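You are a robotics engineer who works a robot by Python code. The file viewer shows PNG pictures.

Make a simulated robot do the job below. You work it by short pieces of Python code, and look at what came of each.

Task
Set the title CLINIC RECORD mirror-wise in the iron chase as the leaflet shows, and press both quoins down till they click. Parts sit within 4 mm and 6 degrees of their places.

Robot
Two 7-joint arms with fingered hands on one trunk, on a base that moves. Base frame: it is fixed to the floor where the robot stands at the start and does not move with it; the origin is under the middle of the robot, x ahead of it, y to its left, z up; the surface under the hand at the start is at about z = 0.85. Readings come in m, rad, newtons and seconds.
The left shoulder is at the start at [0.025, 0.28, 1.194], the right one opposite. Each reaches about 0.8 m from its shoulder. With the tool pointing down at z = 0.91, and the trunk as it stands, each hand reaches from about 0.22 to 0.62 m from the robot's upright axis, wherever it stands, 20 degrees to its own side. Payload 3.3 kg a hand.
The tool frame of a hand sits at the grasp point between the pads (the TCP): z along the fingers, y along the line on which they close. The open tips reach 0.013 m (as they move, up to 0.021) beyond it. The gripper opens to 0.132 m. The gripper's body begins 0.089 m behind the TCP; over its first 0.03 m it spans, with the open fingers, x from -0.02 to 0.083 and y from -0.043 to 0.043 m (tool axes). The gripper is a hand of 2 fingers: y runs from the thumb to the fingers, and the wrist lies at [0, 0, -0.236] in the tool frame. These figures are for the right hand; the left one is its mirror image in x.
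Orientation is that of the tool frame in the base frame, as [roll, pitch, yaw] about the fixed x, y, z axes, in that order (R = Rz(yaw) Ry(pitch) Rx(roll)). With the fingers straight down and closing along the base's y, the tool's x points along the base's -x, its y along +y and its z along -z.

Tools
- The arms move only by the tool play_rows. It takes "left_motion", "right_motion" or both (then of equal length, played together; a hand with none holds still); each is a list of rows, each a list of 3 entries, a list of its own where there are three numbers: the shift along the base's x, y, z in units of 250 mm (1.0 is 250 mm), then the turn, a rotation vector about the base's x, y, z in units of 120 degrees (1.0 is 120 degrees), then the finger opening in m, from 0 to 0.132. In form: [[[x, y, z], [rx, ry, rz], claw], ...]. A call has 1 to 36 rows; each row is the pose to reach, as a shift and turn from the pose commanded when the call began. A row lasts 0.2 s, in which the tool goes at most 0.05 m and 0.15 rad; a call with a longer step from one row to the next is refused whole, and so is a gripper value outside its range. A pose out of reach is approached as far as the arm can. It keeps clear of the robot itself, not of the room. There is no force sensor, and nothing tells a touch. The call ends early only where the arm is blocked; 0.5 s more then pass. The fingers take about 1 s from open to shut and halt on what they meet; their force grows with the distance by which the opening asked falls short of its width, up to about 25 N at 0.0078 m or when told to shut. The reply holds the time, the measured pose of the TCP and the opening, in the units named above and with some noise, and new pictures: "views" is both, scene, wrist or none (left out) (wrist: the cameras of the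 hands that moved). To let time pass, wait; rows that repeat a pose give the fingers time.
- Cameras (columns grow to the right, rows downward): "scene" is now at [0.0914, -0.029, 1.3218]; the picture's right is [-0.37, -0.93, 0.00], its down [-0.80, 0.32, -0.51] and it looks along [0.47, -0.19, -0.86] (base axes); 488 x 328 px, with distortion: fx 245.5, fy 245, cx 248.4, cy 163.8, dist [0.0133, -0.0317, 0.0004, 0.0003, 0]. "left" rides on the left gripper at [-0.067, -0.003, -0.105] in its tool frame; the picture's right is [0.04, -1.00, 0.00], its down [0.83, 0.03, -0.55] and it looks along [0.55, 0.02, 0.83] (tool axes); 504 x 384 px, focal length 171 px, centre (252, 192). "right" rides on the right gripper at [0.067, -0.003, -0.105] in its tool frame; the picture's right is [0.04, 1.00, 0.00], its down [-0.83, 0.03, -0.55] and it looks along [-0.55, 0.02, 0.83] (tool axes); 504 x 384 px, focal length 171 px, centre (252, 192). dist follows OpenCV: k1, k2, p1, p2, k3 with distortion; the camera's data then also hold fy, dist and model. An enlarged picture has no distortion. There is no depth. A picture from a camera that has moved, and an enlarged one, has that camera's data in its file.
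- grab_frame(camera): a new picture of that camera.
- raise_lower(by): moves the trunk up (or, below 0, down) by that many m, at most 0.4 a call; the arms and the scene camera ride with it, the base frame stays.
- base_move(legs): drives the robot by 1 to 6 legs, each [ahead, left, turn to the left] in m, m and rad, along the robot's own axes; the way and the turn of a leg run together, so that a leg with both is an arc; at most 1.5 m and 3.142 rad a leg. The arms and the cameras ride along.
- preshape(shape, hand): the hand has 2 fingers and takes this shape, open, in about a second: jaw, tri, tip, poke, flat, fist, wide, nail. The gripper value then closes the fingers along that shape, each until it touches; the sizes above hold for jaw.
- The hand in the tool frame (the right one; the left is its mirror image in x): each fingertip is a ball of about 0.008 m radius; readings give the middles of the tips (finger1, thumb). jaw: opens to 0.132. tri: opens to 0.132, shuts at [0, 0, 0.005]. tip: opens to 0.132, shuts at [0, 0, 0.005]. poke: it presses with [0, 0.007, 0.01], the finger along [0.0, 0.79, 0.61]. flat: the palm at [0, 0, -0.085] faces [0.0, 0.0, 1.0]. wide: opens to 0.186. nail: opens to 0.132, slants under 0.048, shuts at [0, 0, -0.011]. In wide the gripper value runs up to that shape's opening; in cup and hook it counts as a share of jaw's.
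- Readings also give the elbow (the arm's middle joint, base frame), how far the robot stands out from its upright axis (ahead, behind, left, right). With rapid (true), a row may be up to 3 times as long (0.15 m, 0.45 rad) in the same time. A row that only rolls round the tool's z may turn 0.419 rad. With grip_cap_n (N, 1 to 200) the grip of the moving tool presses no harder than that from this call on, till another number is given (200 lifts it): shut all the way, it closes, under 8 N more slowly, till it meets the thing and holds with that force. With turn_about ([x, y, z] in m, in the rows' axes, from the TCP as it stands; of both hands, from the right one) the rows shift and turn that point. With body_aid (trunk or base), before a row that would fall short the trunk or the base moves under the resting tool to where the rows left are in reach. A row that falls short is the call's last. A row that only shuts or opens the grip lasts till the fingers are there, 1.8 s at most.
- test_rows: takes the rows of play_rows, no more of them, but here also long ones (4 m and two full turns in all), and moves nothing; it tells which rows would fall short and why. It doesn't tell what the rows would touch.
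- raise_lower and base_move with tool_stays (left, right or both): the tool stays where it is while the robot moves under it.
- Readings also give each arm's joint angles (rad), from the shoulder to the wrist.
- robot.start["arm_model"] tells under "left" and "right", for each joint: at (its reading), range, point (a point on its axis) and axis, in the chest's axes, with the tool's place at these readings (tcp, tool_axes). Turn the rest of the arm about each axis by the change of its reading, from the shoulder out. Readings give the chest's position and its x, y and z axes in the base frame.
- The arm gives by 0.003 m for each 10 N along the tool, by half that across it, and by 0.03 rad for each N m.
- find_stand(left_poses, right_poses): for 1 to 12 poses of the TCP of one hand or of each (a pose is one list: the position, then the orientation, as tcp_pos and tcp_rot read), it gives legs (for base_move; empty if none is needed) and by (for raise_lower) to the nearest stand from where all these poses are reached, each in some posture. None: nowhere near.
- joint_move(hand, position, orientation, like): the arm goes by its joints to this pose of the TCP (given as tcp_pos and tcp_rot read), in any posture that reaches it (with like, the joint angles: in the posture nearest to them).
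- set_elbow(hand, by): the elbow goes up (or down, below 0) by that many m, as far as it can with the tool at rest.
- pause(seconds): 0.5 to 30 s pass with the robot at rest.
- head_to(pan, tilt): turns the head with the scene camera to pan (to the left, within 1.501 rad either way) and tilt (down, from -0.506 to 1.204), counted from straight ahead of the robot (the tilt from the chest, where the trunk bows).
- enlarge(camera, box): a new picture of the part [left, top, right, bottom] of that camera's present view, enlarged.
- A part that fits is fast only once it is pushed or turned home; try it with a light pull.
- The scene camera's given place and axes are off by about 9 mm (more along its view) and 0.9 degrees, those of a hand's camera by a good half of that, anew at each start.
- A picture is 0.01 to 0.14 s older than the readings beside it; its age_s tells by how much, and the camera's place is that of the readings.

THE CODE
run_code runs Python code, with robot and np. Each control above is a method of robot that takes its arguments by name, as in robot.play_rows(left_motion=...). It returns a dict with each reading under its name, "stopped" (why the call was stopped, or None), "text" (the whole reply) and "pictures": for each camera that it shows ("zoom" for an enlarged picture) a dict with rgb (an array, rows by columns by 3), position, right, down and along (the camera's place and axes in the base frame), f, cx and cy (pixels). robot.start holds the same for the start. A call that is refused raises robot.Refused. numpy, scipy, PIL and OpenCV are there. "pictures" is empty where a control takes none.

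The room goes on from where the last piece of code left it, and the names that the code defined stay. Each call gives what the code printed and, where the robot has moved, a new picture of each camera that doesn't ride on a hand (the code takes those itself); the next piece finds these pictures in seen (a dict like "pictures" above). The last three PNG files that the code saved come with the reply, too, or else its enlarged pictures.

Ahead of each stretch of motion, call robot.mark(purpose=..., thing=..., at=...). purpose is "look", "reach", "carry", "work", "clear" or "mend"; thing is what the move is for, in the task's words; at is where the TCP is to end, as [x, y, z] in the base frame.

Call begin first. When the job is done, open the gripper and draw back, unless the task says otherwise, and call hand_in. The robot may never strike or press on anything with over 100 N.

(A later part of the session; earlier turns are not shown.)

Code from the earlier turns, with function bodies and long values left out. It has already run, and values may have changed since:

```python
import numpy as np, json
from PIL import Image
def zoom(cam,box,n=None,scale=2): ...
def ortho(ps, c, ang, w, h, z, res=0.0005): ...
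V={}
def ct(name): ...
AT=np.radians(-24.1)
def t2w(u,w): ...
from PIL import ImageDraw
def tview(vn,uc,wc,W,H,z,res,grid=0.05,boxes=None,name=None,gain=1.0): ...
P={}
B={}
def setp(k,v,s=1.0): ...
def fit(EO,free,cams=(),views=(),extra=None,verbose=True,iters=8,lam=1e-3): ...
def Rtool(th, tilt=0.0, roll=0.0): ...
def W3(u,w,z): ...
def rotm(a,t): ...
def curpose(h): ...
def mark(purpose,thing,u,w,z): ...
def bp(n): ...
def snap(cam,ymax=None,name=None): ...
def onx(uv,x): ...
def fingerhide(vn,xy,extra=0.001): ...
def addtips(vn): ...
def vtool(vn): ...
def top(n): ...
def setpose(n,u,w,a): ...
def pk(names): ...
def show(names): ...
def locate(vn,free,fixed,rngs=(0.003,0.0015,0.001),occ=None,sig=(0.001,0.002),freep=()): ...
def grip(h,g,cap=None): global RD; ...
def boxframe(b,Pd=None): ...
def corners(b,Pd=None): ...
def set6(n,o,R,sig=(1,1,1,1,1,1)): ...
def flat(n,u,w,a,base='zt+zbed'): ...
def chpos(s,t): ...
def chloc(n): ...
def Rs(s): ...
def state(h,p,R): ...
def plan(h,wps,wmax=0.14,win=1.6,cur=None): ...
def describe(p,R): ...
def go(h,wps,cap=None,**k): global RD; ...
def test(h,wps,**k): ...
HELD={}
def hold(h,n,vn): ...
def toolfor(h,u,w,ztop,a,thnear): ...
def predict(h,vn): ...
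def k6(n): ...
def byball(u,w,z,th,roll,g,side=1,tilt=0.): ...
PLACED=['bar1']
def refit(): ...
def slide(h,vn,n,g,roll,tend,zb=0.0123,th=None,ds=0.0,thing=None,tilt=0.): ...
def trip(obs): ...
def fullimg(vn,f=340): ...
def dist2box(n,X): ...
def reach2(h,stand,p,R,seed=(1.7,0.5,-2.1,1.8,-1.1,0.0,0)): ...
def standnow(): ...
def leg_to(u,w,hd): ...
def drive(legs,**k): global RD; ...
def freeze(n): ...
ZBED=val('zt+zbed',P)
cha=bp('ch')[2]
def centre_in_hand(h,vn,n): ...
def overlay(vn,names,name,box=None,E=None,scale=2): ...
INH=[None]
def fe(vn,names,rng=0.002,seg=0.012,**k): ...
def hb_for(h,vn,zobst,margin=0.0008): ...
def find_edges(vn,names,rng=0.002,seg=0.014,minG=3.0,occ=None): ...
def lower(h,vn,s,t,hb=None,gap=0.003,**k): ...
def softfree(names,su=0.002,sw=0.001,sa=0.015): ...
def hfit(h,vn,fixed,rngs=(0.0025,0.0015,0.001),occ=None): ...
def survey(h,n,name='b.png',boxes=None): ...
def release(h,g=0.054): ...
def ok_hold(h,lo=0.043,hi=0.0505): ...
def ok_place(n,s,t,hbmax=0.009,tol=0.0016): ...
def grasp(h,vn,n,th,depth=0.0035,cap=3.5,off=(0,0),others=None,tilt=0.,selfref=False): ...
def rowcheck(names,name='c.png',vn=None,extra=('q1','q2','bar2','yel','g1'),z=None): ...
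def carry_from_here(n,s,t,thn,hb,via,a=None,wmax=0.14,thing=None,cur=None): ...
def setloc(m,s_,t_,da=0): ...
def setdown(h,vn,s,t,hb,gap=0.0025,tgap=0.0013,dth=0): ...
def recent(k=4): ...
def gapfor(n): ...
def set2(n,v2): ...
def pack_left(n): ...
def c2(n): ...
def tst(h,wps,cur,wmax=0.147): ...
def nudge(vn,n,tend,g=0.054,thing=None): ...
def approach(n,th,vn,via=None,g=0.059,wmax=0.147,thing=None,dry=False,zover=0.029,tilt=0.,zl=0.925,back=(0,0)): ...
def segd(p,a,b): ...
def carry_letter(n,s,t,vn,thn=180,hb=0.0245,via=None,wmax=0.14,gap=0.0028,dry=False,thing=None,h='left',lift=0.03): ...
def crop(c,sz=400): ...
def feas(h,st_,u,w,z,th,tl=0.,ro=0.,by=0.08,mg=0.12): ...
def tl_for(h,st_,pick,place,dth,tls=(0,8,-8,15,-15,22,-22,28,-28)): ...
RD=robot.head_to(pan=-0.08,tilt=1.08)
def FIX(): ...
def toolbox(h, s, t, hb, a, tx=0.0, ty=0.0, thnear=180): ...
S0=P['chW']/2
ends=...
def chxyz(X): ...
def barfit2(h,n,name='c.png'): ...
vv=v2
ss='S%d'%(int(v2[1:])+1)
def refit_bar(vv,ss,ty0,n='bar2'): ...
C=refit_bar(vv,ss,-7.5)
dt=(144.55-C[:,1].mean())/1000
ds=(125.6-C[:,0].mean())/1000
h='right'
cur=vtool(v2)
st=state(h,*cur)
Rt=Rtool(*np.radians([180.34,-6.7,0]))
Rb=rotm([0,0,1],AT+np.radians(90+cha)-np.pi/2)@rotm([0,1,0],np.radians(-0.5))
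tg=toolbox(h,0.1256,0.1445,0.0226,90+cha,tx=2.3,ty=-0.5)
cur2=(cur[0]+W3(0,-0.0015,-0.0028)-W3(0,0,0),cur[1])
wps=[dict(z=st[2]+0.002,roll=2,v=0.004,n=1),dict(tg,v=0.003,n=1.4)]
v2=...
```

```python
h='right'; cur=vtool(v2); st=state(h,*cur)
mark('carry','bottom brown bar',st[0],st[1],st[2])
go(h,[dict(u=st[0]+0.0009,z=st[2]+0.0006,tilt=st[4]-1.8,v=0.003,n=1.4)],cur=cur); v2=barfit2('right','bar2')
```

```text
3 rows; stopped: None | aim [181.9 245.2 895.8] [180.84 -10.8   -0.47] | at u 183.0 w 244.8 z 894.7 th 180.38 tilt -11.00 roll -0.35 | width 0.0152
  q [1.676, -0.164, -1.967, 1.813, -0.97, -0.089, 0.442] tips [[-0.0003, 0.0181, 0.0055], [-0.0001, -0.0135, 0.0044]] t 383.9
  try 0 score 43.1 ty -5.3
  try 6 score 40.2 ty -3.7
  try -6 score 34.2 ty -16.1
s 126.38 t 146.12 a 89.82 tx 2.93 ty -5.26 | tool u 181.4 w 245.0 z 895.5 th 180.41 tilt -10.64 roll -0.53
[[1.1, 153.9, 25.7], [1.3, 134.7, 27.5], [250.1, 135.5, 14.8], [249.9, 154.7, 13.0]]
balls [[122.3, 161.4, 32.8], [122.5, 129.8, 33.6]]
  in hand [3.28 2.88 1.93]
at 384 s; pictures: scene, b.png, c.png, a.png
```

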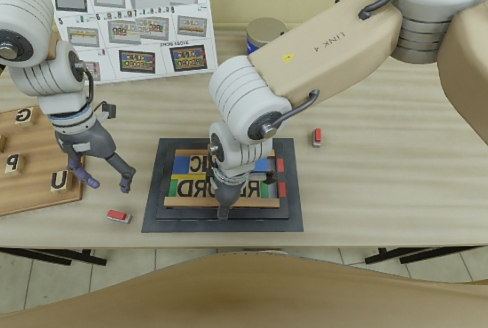

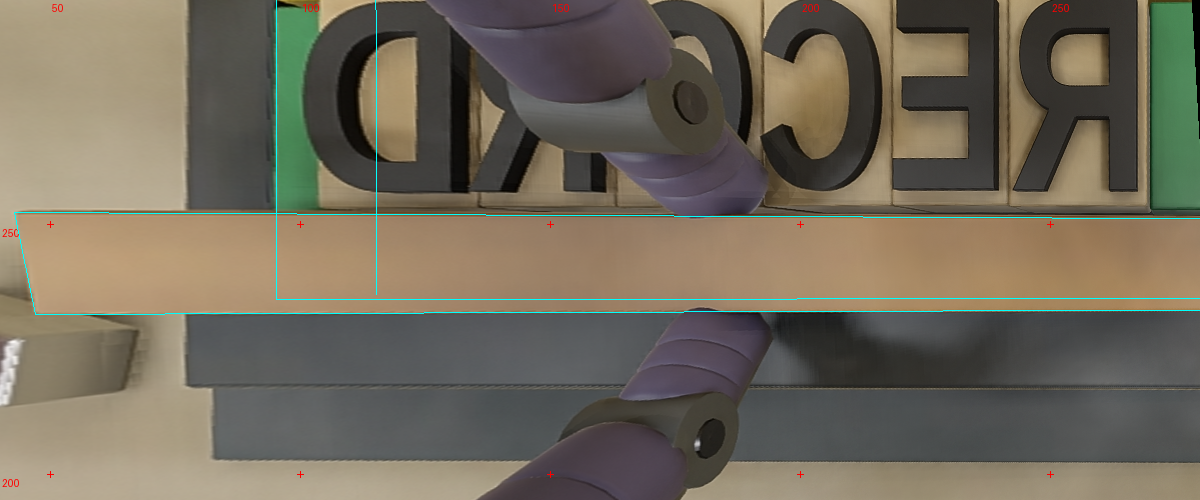

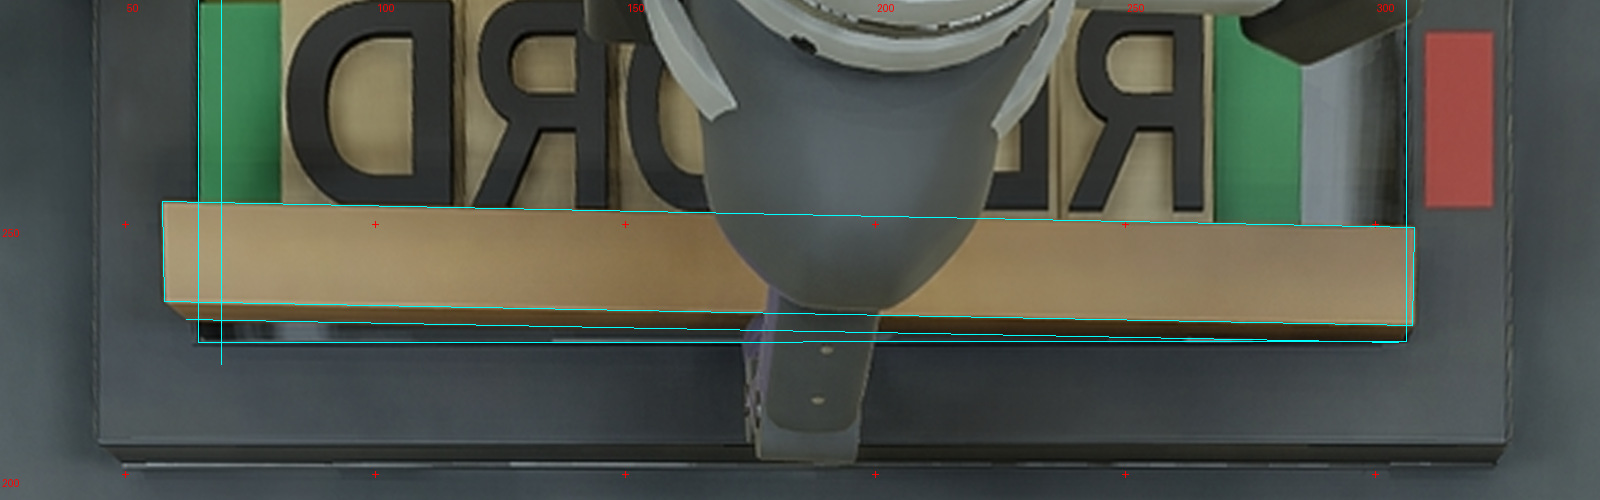

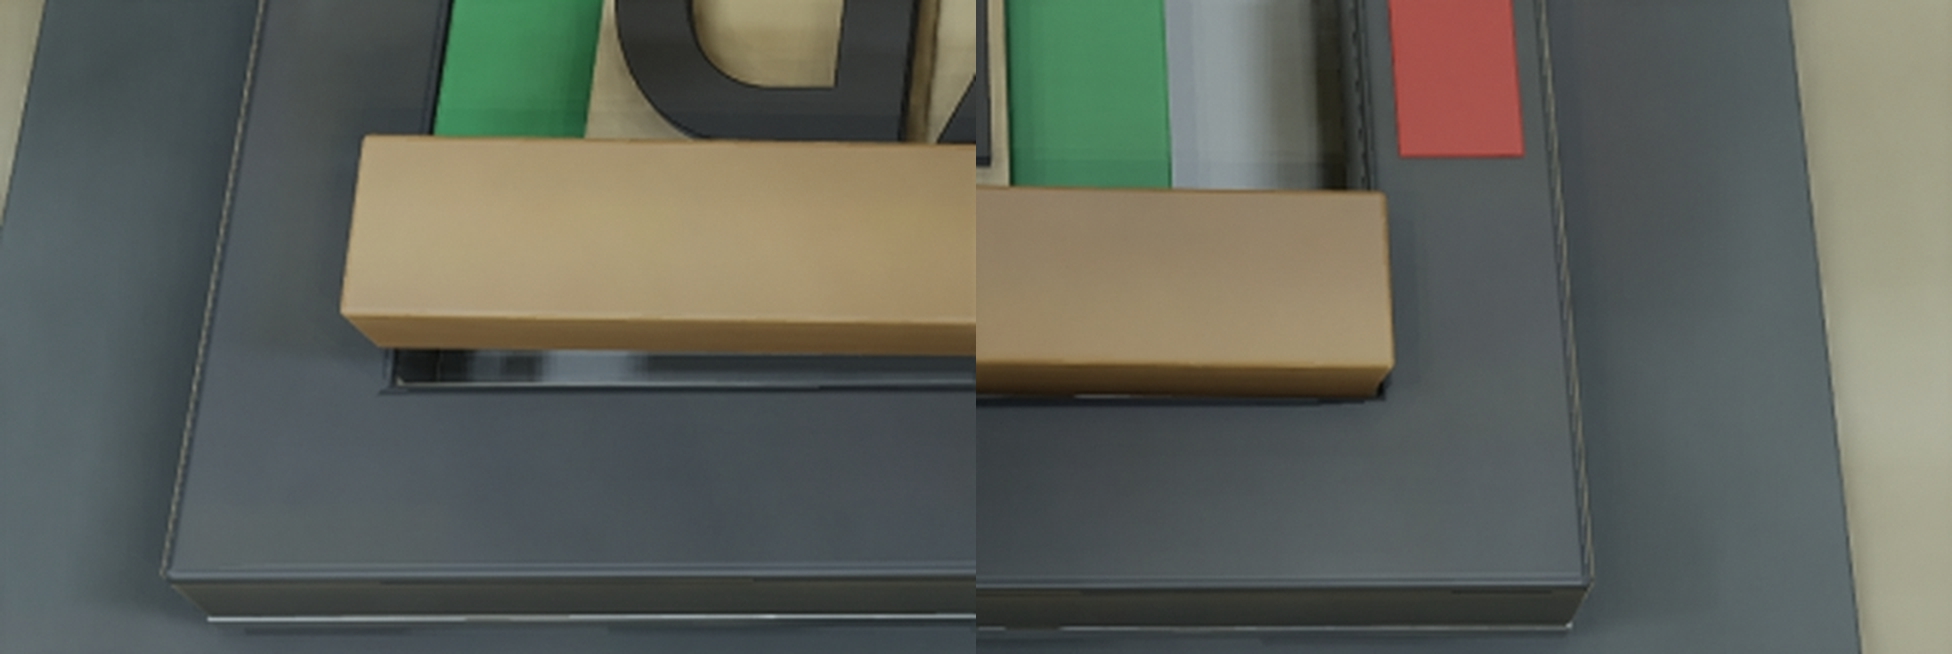

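```python
h='right'; cur=vtool(v2); st=state(h,*cur)
go(h,[dict(u=st[0]+0.0002,w=st[1]+0.0003,th=st[3]+0.42,tilt=st[4]-0.5,v=0.003,n=1.0),dict(tilt=st[4]-1.8,u=st[0]+0.0004,n=1.2)],cur=cur); v2=barfit2('right','bar2')
```

```text
4 rows; stopped: None | aim [181.8 245.3 895.5] [180.83 -12.44  -0.53] | at u 182.1 w 244.5 z 894.1 th 180.90 tilt -12.81 roll -0.42 | width 0.0151
  q [1.667, -0.131, -1.969, 1.841, -0.944, -0.115, 0.417] tips [[-0.0003, 0.0181, 0.0055], [-0.0001, -0.0135, 0.0044]] t 384.7
  try 0 score 43.3 ty -5.1
  try 6 score 43.3 ty -5.0
  try -6 score 44.6 ty -5.5
s 126.93 t 146.11 a -89.77 tx 6.08 ty -5.54 | tool u 182.0 w 245.1 z 895.6 th 180.87 tilt -12.43 roll -0.58
[[1.4, 154.7, 32.7], [1.5, 135.5, 34.5], [249.2, 134.6, 8.1], [249.1, 153.7, 6.3]]
balls [[122.9, 161.4, 32.9], [122.8, 129.8, 33.6]]
  in hand [3.31 2.93 1.83]
at 385 s; pictures: scene, b.png, c.png, a.png
```

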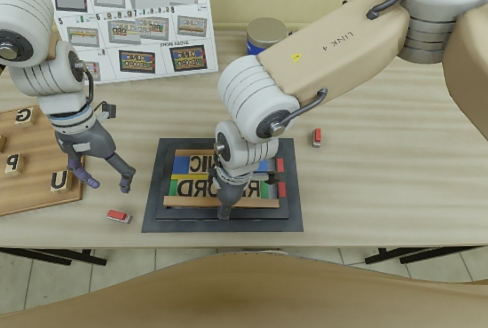

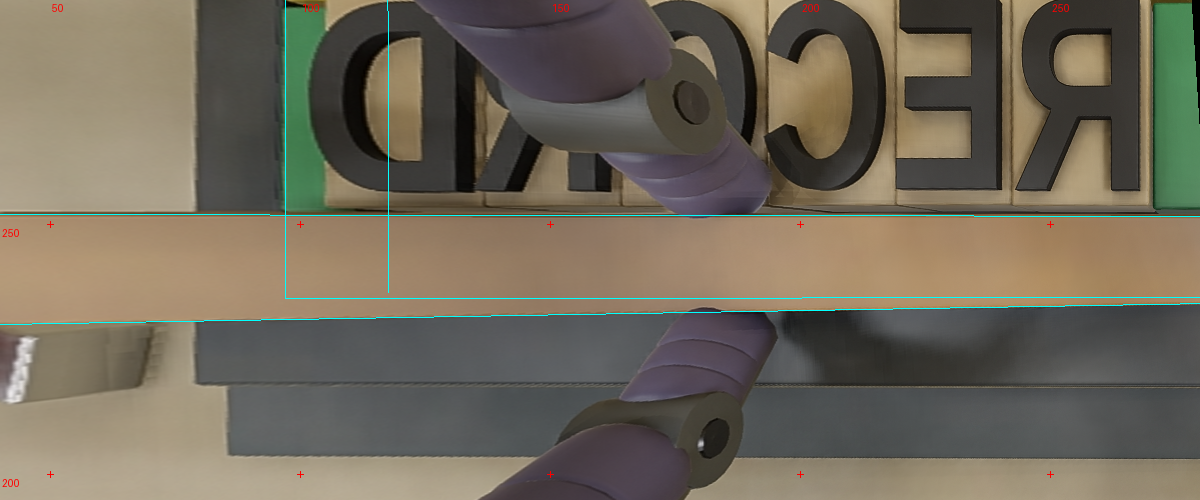

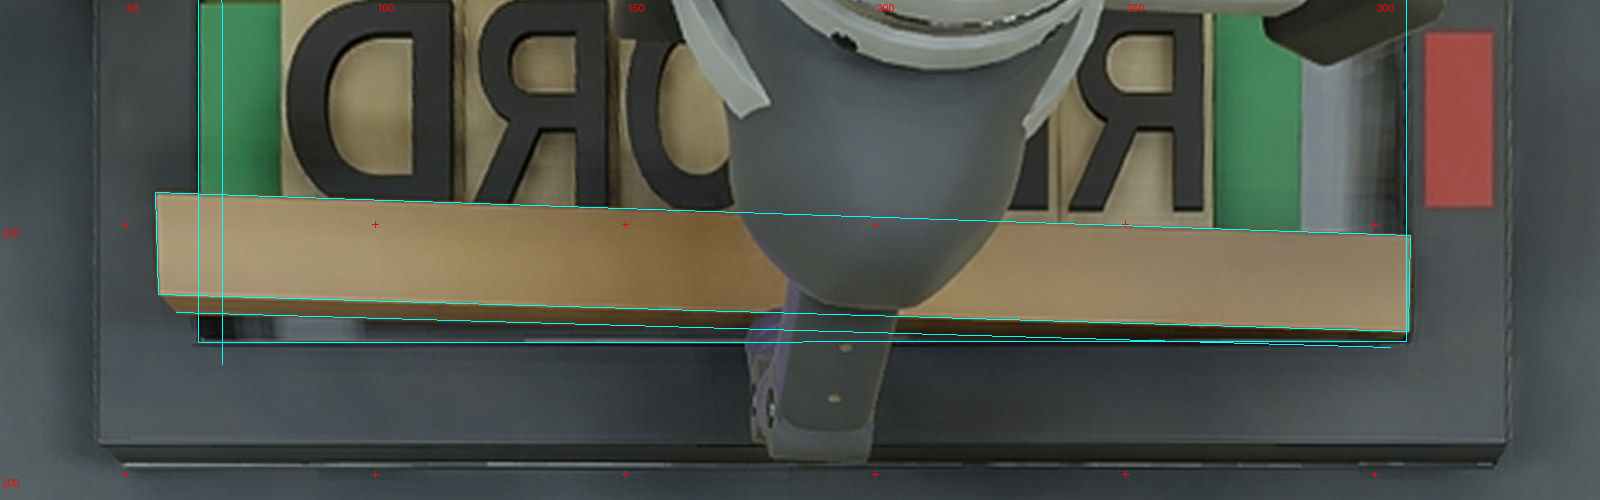

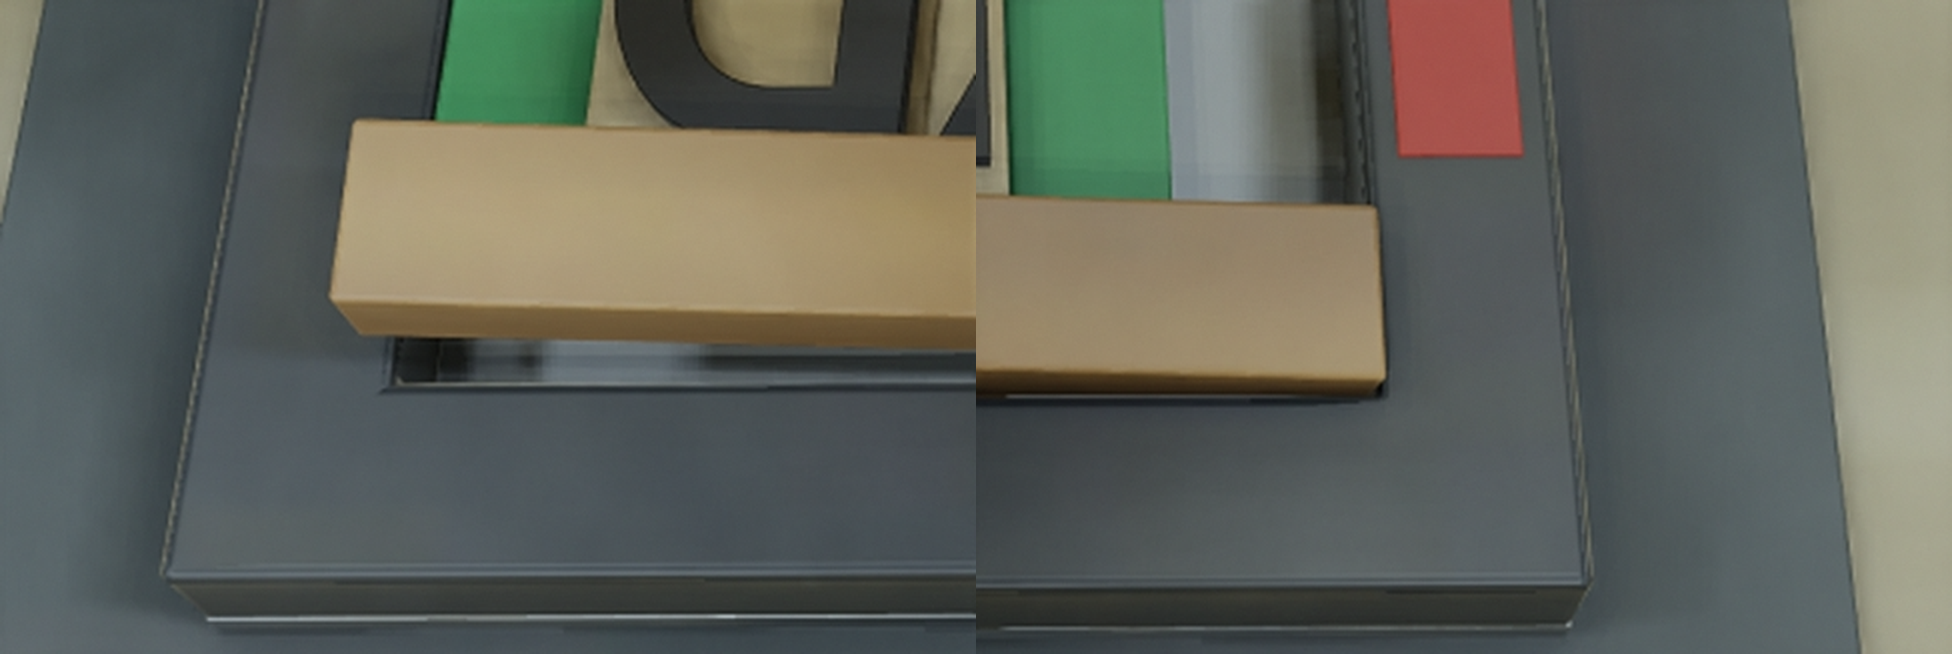

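```python
h='right'; n='bar2'; cur=vtool(v2); st=state(h,*cur)
go(h,[dict(u=st[0]+0.0001,tilt=st[4]+2.0,v=0.003,n=1.2)],cur=cur); v2=barfit2('right','bar2')
C=chxyz(corners(B[n]))[4:]
if C[2:,2].mean()<13.3 and 249.5<C[2:,0].mean()<250.6 and C[:2,1].max()<155.1 and C[:2,1].min()>134.3:
    grip(h,0.026); INH[0]=None; flat(n,*chpos(0.1257,0.1445),90+cha); PLACED.append(n)
    rowcheck(['bar2','g1','g2'],name='c.png',extra=('q1','q2')); ends()
```

```text
3 rows; stopped: None | aim [182.1 245.1 895.6] [180.87 -10.43  -0.58] | at u 182.7 w 244.2 z 894.1 th 181.02 tilt -10.81 roll -0.48 | width 0.0164
  q [1.674, -0.164, -1.967, 1.81, -0.97, -0.084, 0.428] tips [[-0.0003, 0.0181, 0.0055], [-0.0001, -0.0135, 0.0044]] t 385.7
  try 0 score 42.4 ty -4.4
  try 6 score 42.4 ty -4.4
  try -6 score 34.8 ty -15.2
s 126.78 t 146.12 a -89.75 tx 4.58 ty -4.44 | tool u 181.6 w 244.9 z 895.4 th 180.99 tilt -10.58 roll -0.75
[[1.4, 155.1, 29.3], [1.4, 135.9, 30.8], [249.7, 134.8, 10.9], [249.7, 154.0, 9.4]]
balls [[122.7, 161.5, 32.7], [122.5, 129.9, 33.3]]
  in hand [3.43 2.83 1.87]
grip 0.026 -> 0.0255 [[-0.0008, 0.0221, 0.0057], [0.0003, -0.0157, 0.002]] dt 1.3 None | u 183.1 w 243.0 z 892.1 th 181.03 tilt -10.79 roll -0.59
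S143 med 0.54 {'bar2': [125.9, 143.6, -89.7], 'g1': [9.7, 109.4, 0.1], 'g2': [220.3, 109.0, 0.2]}
at 387 s; pictures: scene, b.png, c.png, a.png
```

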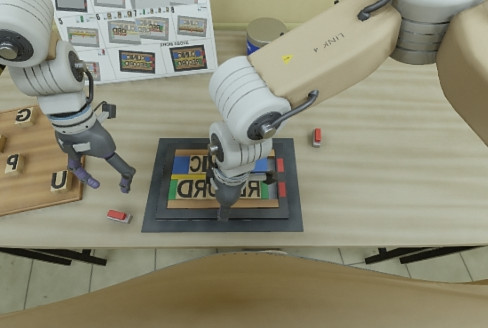

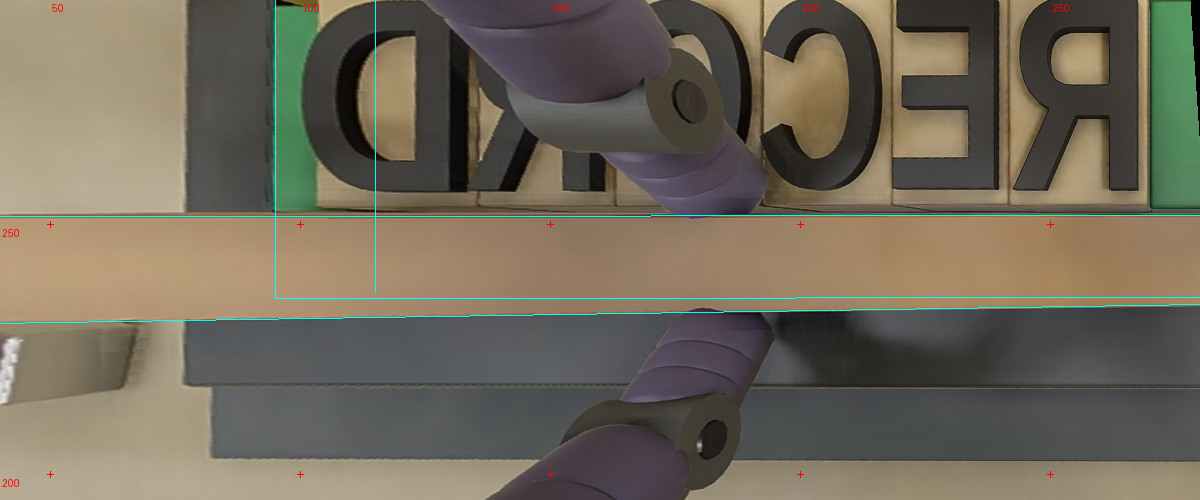

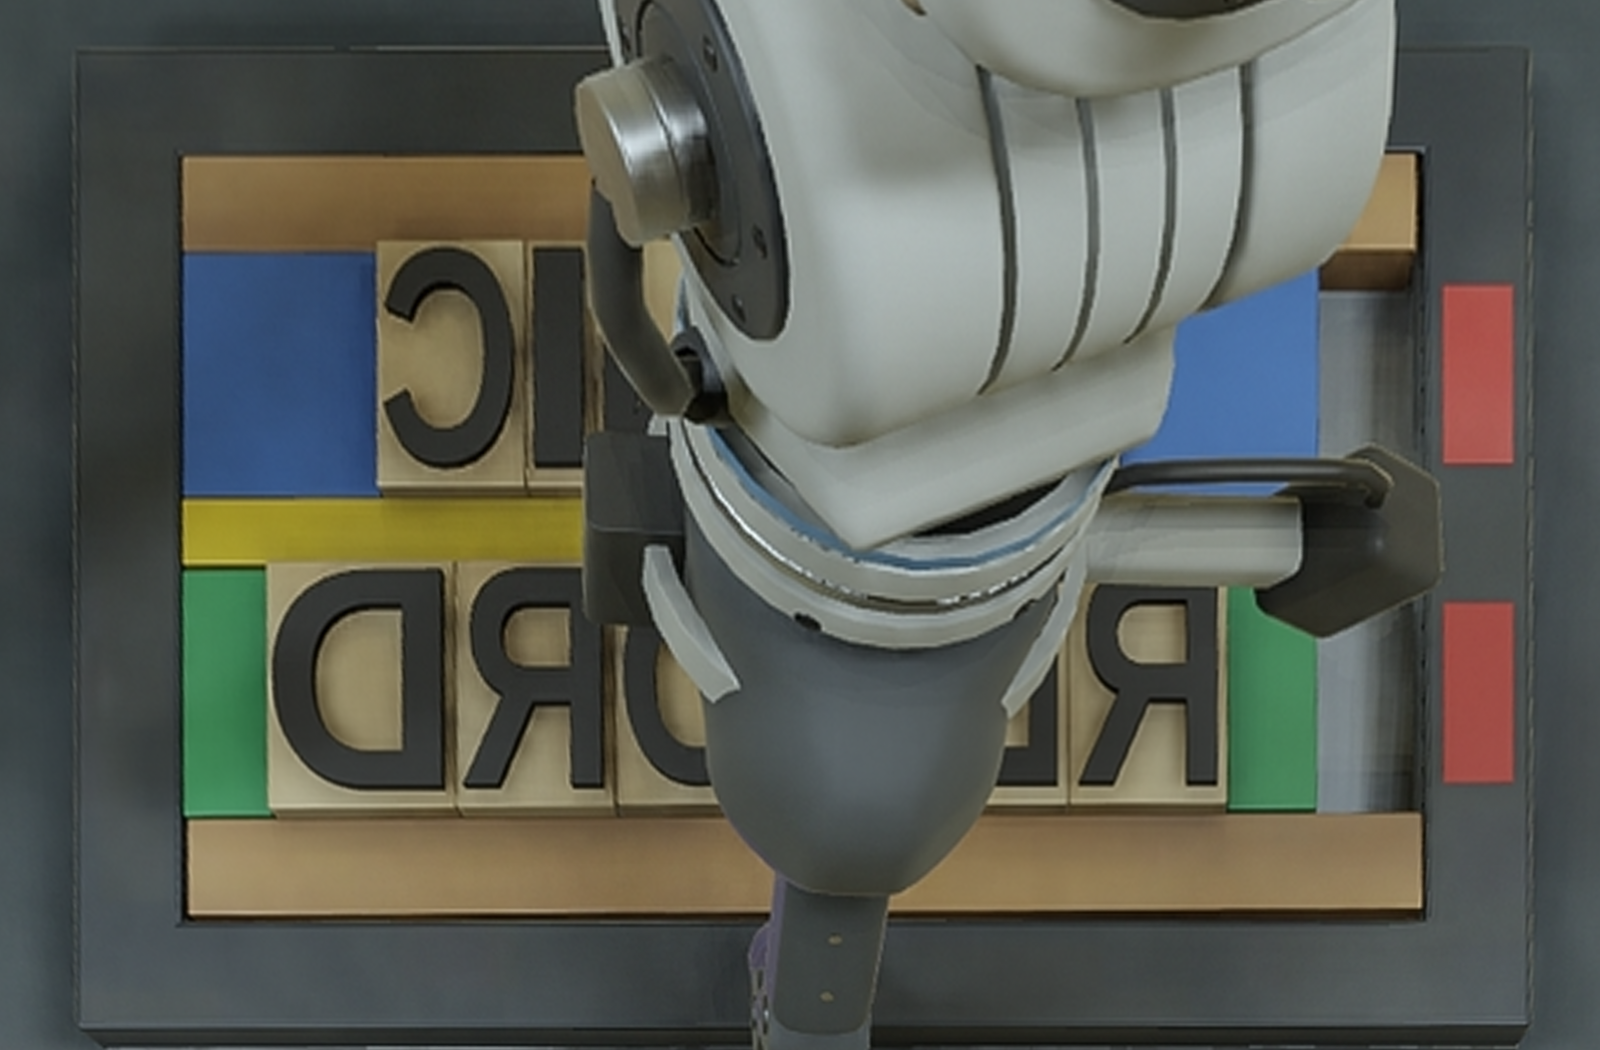

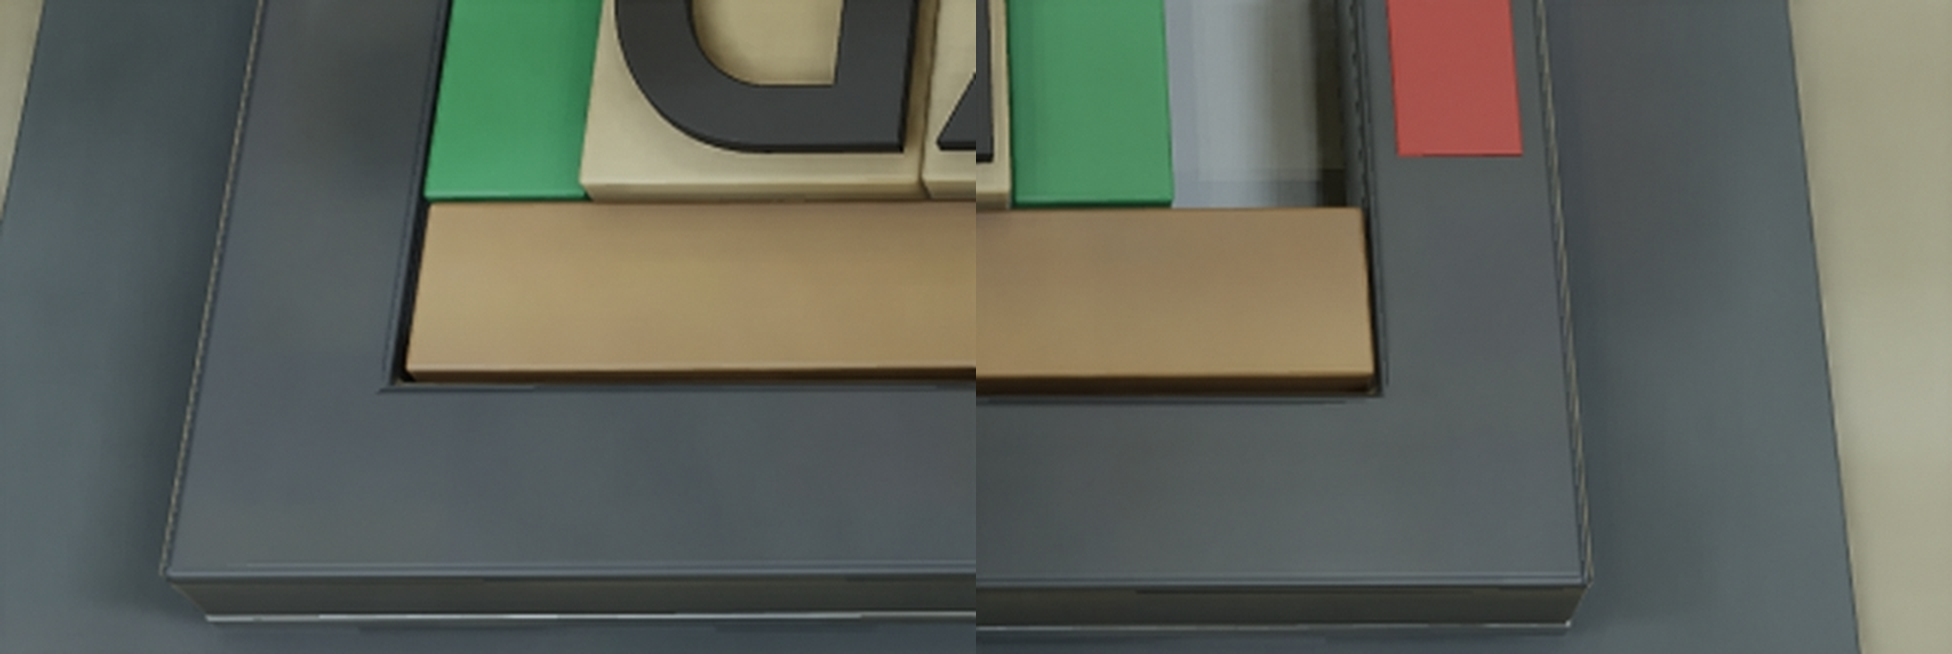

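```python
h='right'; cur=curpose(h); st=state(h,*cur); u,w,a=bp('q2')
wps=[dict(z=0.915,v=0.009),dict(u=0.31,w=0.345,z=0.935,th=176,tilt=-5,roll=0,g=0.048),dict(u=u,w=w,z=0.918,th=180+a,tilt=0,v=0.034),dict(z=0.906,v=0.011)]
if test(h,wps,cur=cur):
    mark('reach','far quoin',u,w,0.881); go(h,wps,cur=cur); v1=snap(h)
    locate(v1,[],['q2','ch','mat','bar1','bl2','yel'],rngs=(0.004,0.002,0.001),sig=(0.002,0.004),occ=FIX())
    tview(v1,u,w,0.1,0.08,top('q2'),0.0001,grid=0.01,boxes=['q2'],name='b.png')
    s=rowcheck(['bar2','g2','yel','bl2','bar1'],name='c.png',extra=('q1',))
    z=zoom('right',[200,120,305,200],'a.png',scale=2)
```

```text
14 rows: every row is in reach
14 rows; stopped: None | aim [424.  430.6 906. ] [172.41   0.     0.  ] | at u 424.7 w 431.6 z 904.2 th 172.45 tilt -0.22 roll -0.10 | width 0.0481
  q [1.798, 0.354, -2.192, 1.529, -1.026, 0.223, -0.195] tips [[0.0002, 0.0317, 0.0051], [-0.0001, -0.0321, 0.0055]] t 390.3
R144 n 47 med 1.01 inl 0.85 dv [-0.5  0.7  1.3 -5.4  0.2 -2.7] {'q2': 10, 'ch': 8, 'mat': 20, 'bar1': 2, 'bl2': 0, 'yel': 0}
  tool u 424.8 w 431.3 z 905.1 th 172.30 tilt 0.05 roll 0.05
S145 med 0.43 {'bar2': [125.8, 143.4, -89.7], 'g2': [219.9, 108.4, 0.1], 'yel': [125.0, 76.0, -89.9], 'bl2': [209.5, 44.5, 0.3], 'bar1': [124.9, 9.8, -89.9]}
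at 390 s; pictures: scene, b.png, c.png, a.png
```

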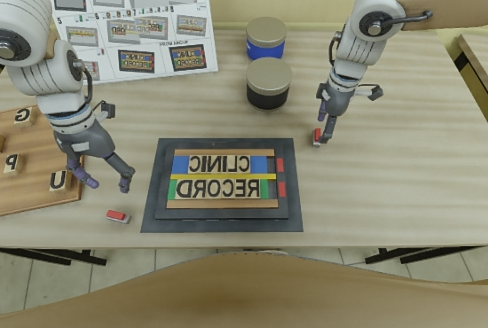

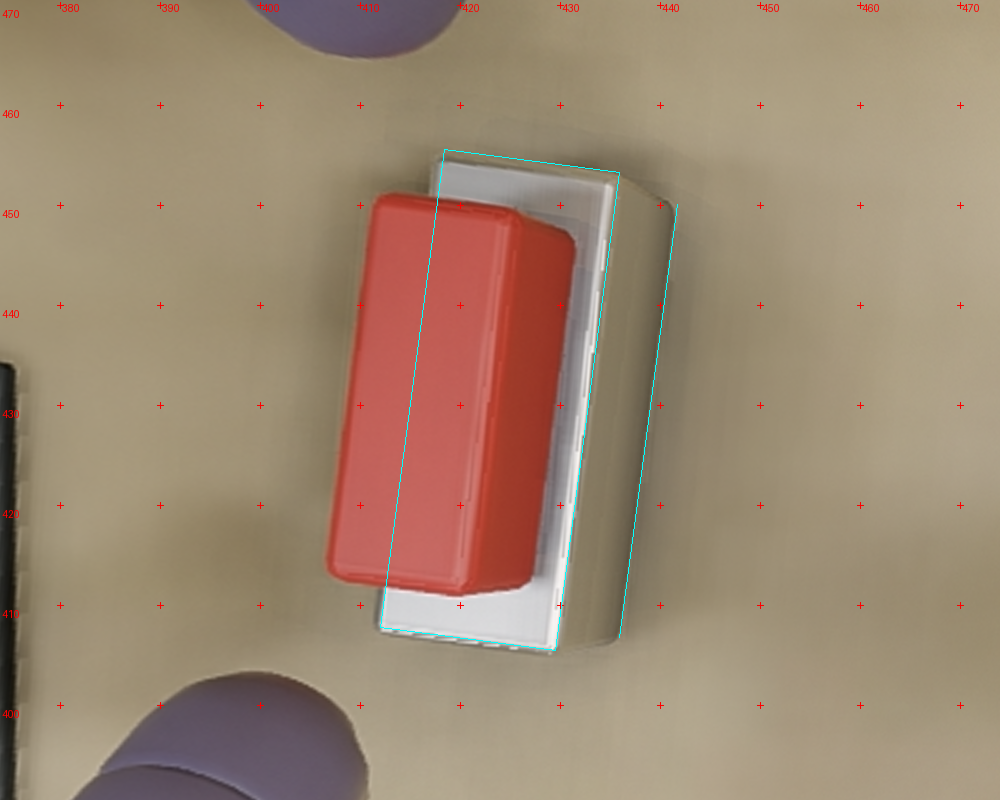

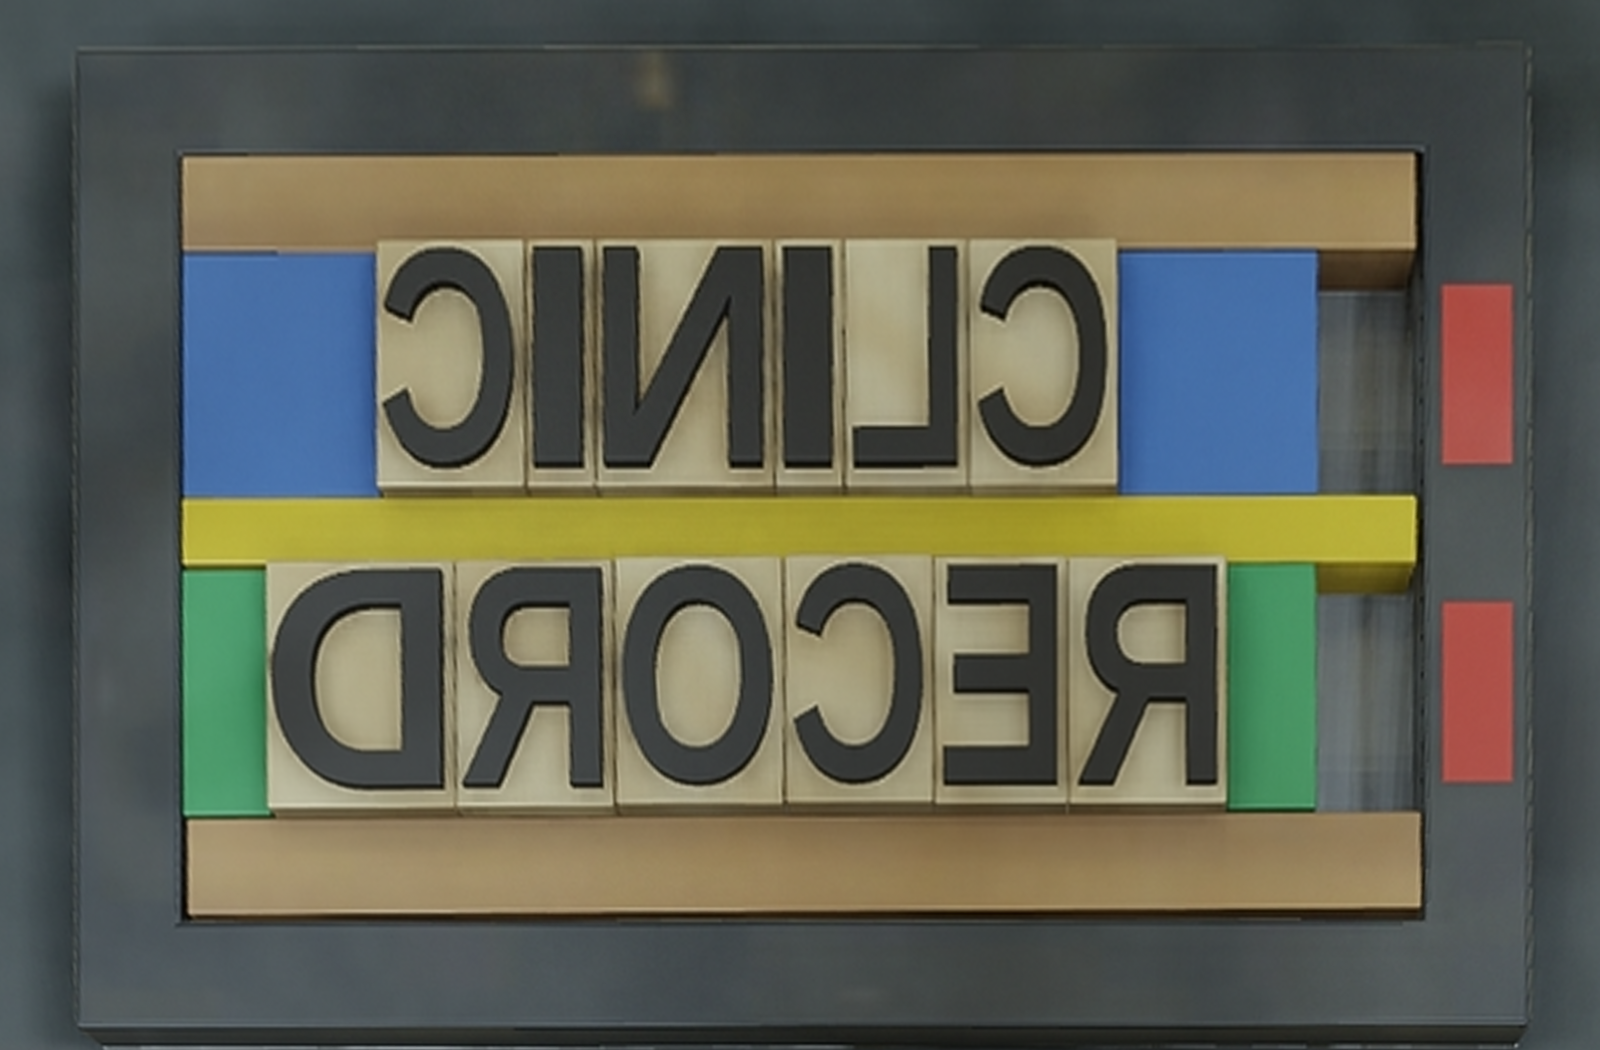

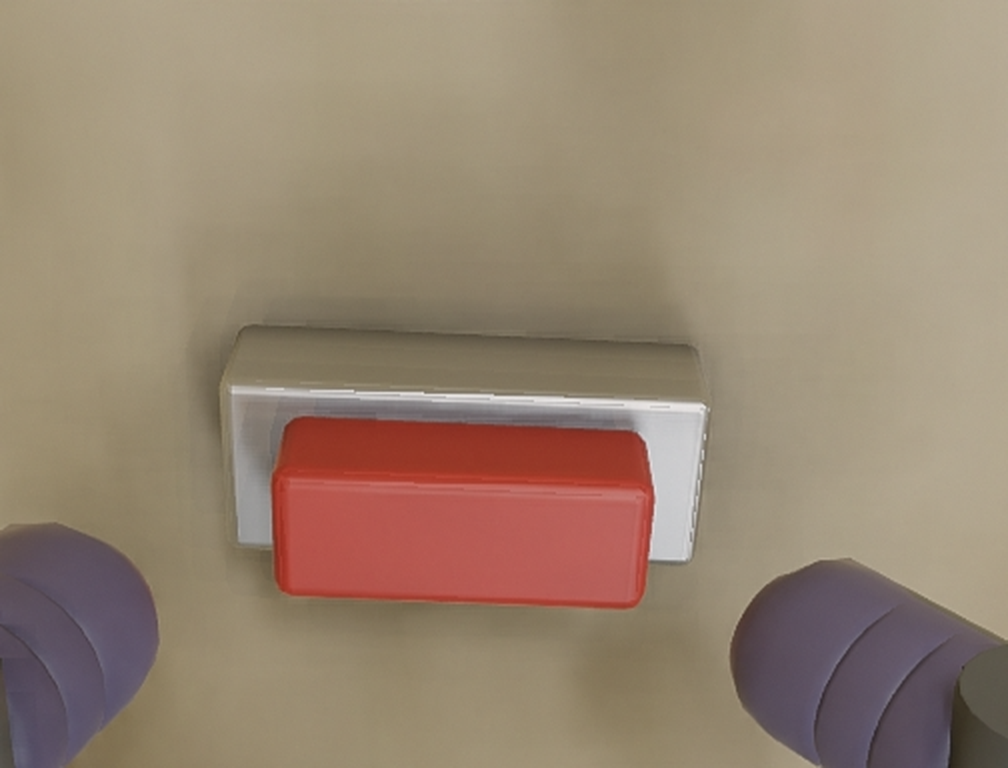

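```python
def rview(vn,u,w,a,W,H,z,res,grid=True):
    im=ortho(ct(vn),t2w(u,w),AT+np.radians(a),W,H,z,res); im=Image.fromarray(np.clip(im,0,255).astype(np.uint8)); d=ImageDraw.Draw(im)
    if grid:
        for k in range(-40,41):
            L_=14 if k%10==0 else (9 if k%5==0 else 4); y=im.height/2-k*0.001/res; x=im.width/2+k*0.001/res
            d.line([0,y,L_,y],fill=(0,255,255)); d.line([x,0,x,L_],fill=(0,255,255))
    return im
im=Image.new('RGB',(2000,1100)); u,w,a=bp('q1')
for i,k in enumerate(('S145','S110')): im.paste(rview(k,u,w,a,0.03,0.066,0.8655,0.00006),(500*i,0))
u,w,a=bp('q2'); im.paste(rview(v1,u,w,a,0.03,0.066,0.8655,0.00006),(1000,0))
im.paste(rview('S145',*chpos(0.238,0.0445),cha,0.03,0.066,ZBED+0.0153,0.00006),(1500,0))
im.save('a.png')
```

```text
at 390 s; pictures: a.png
```

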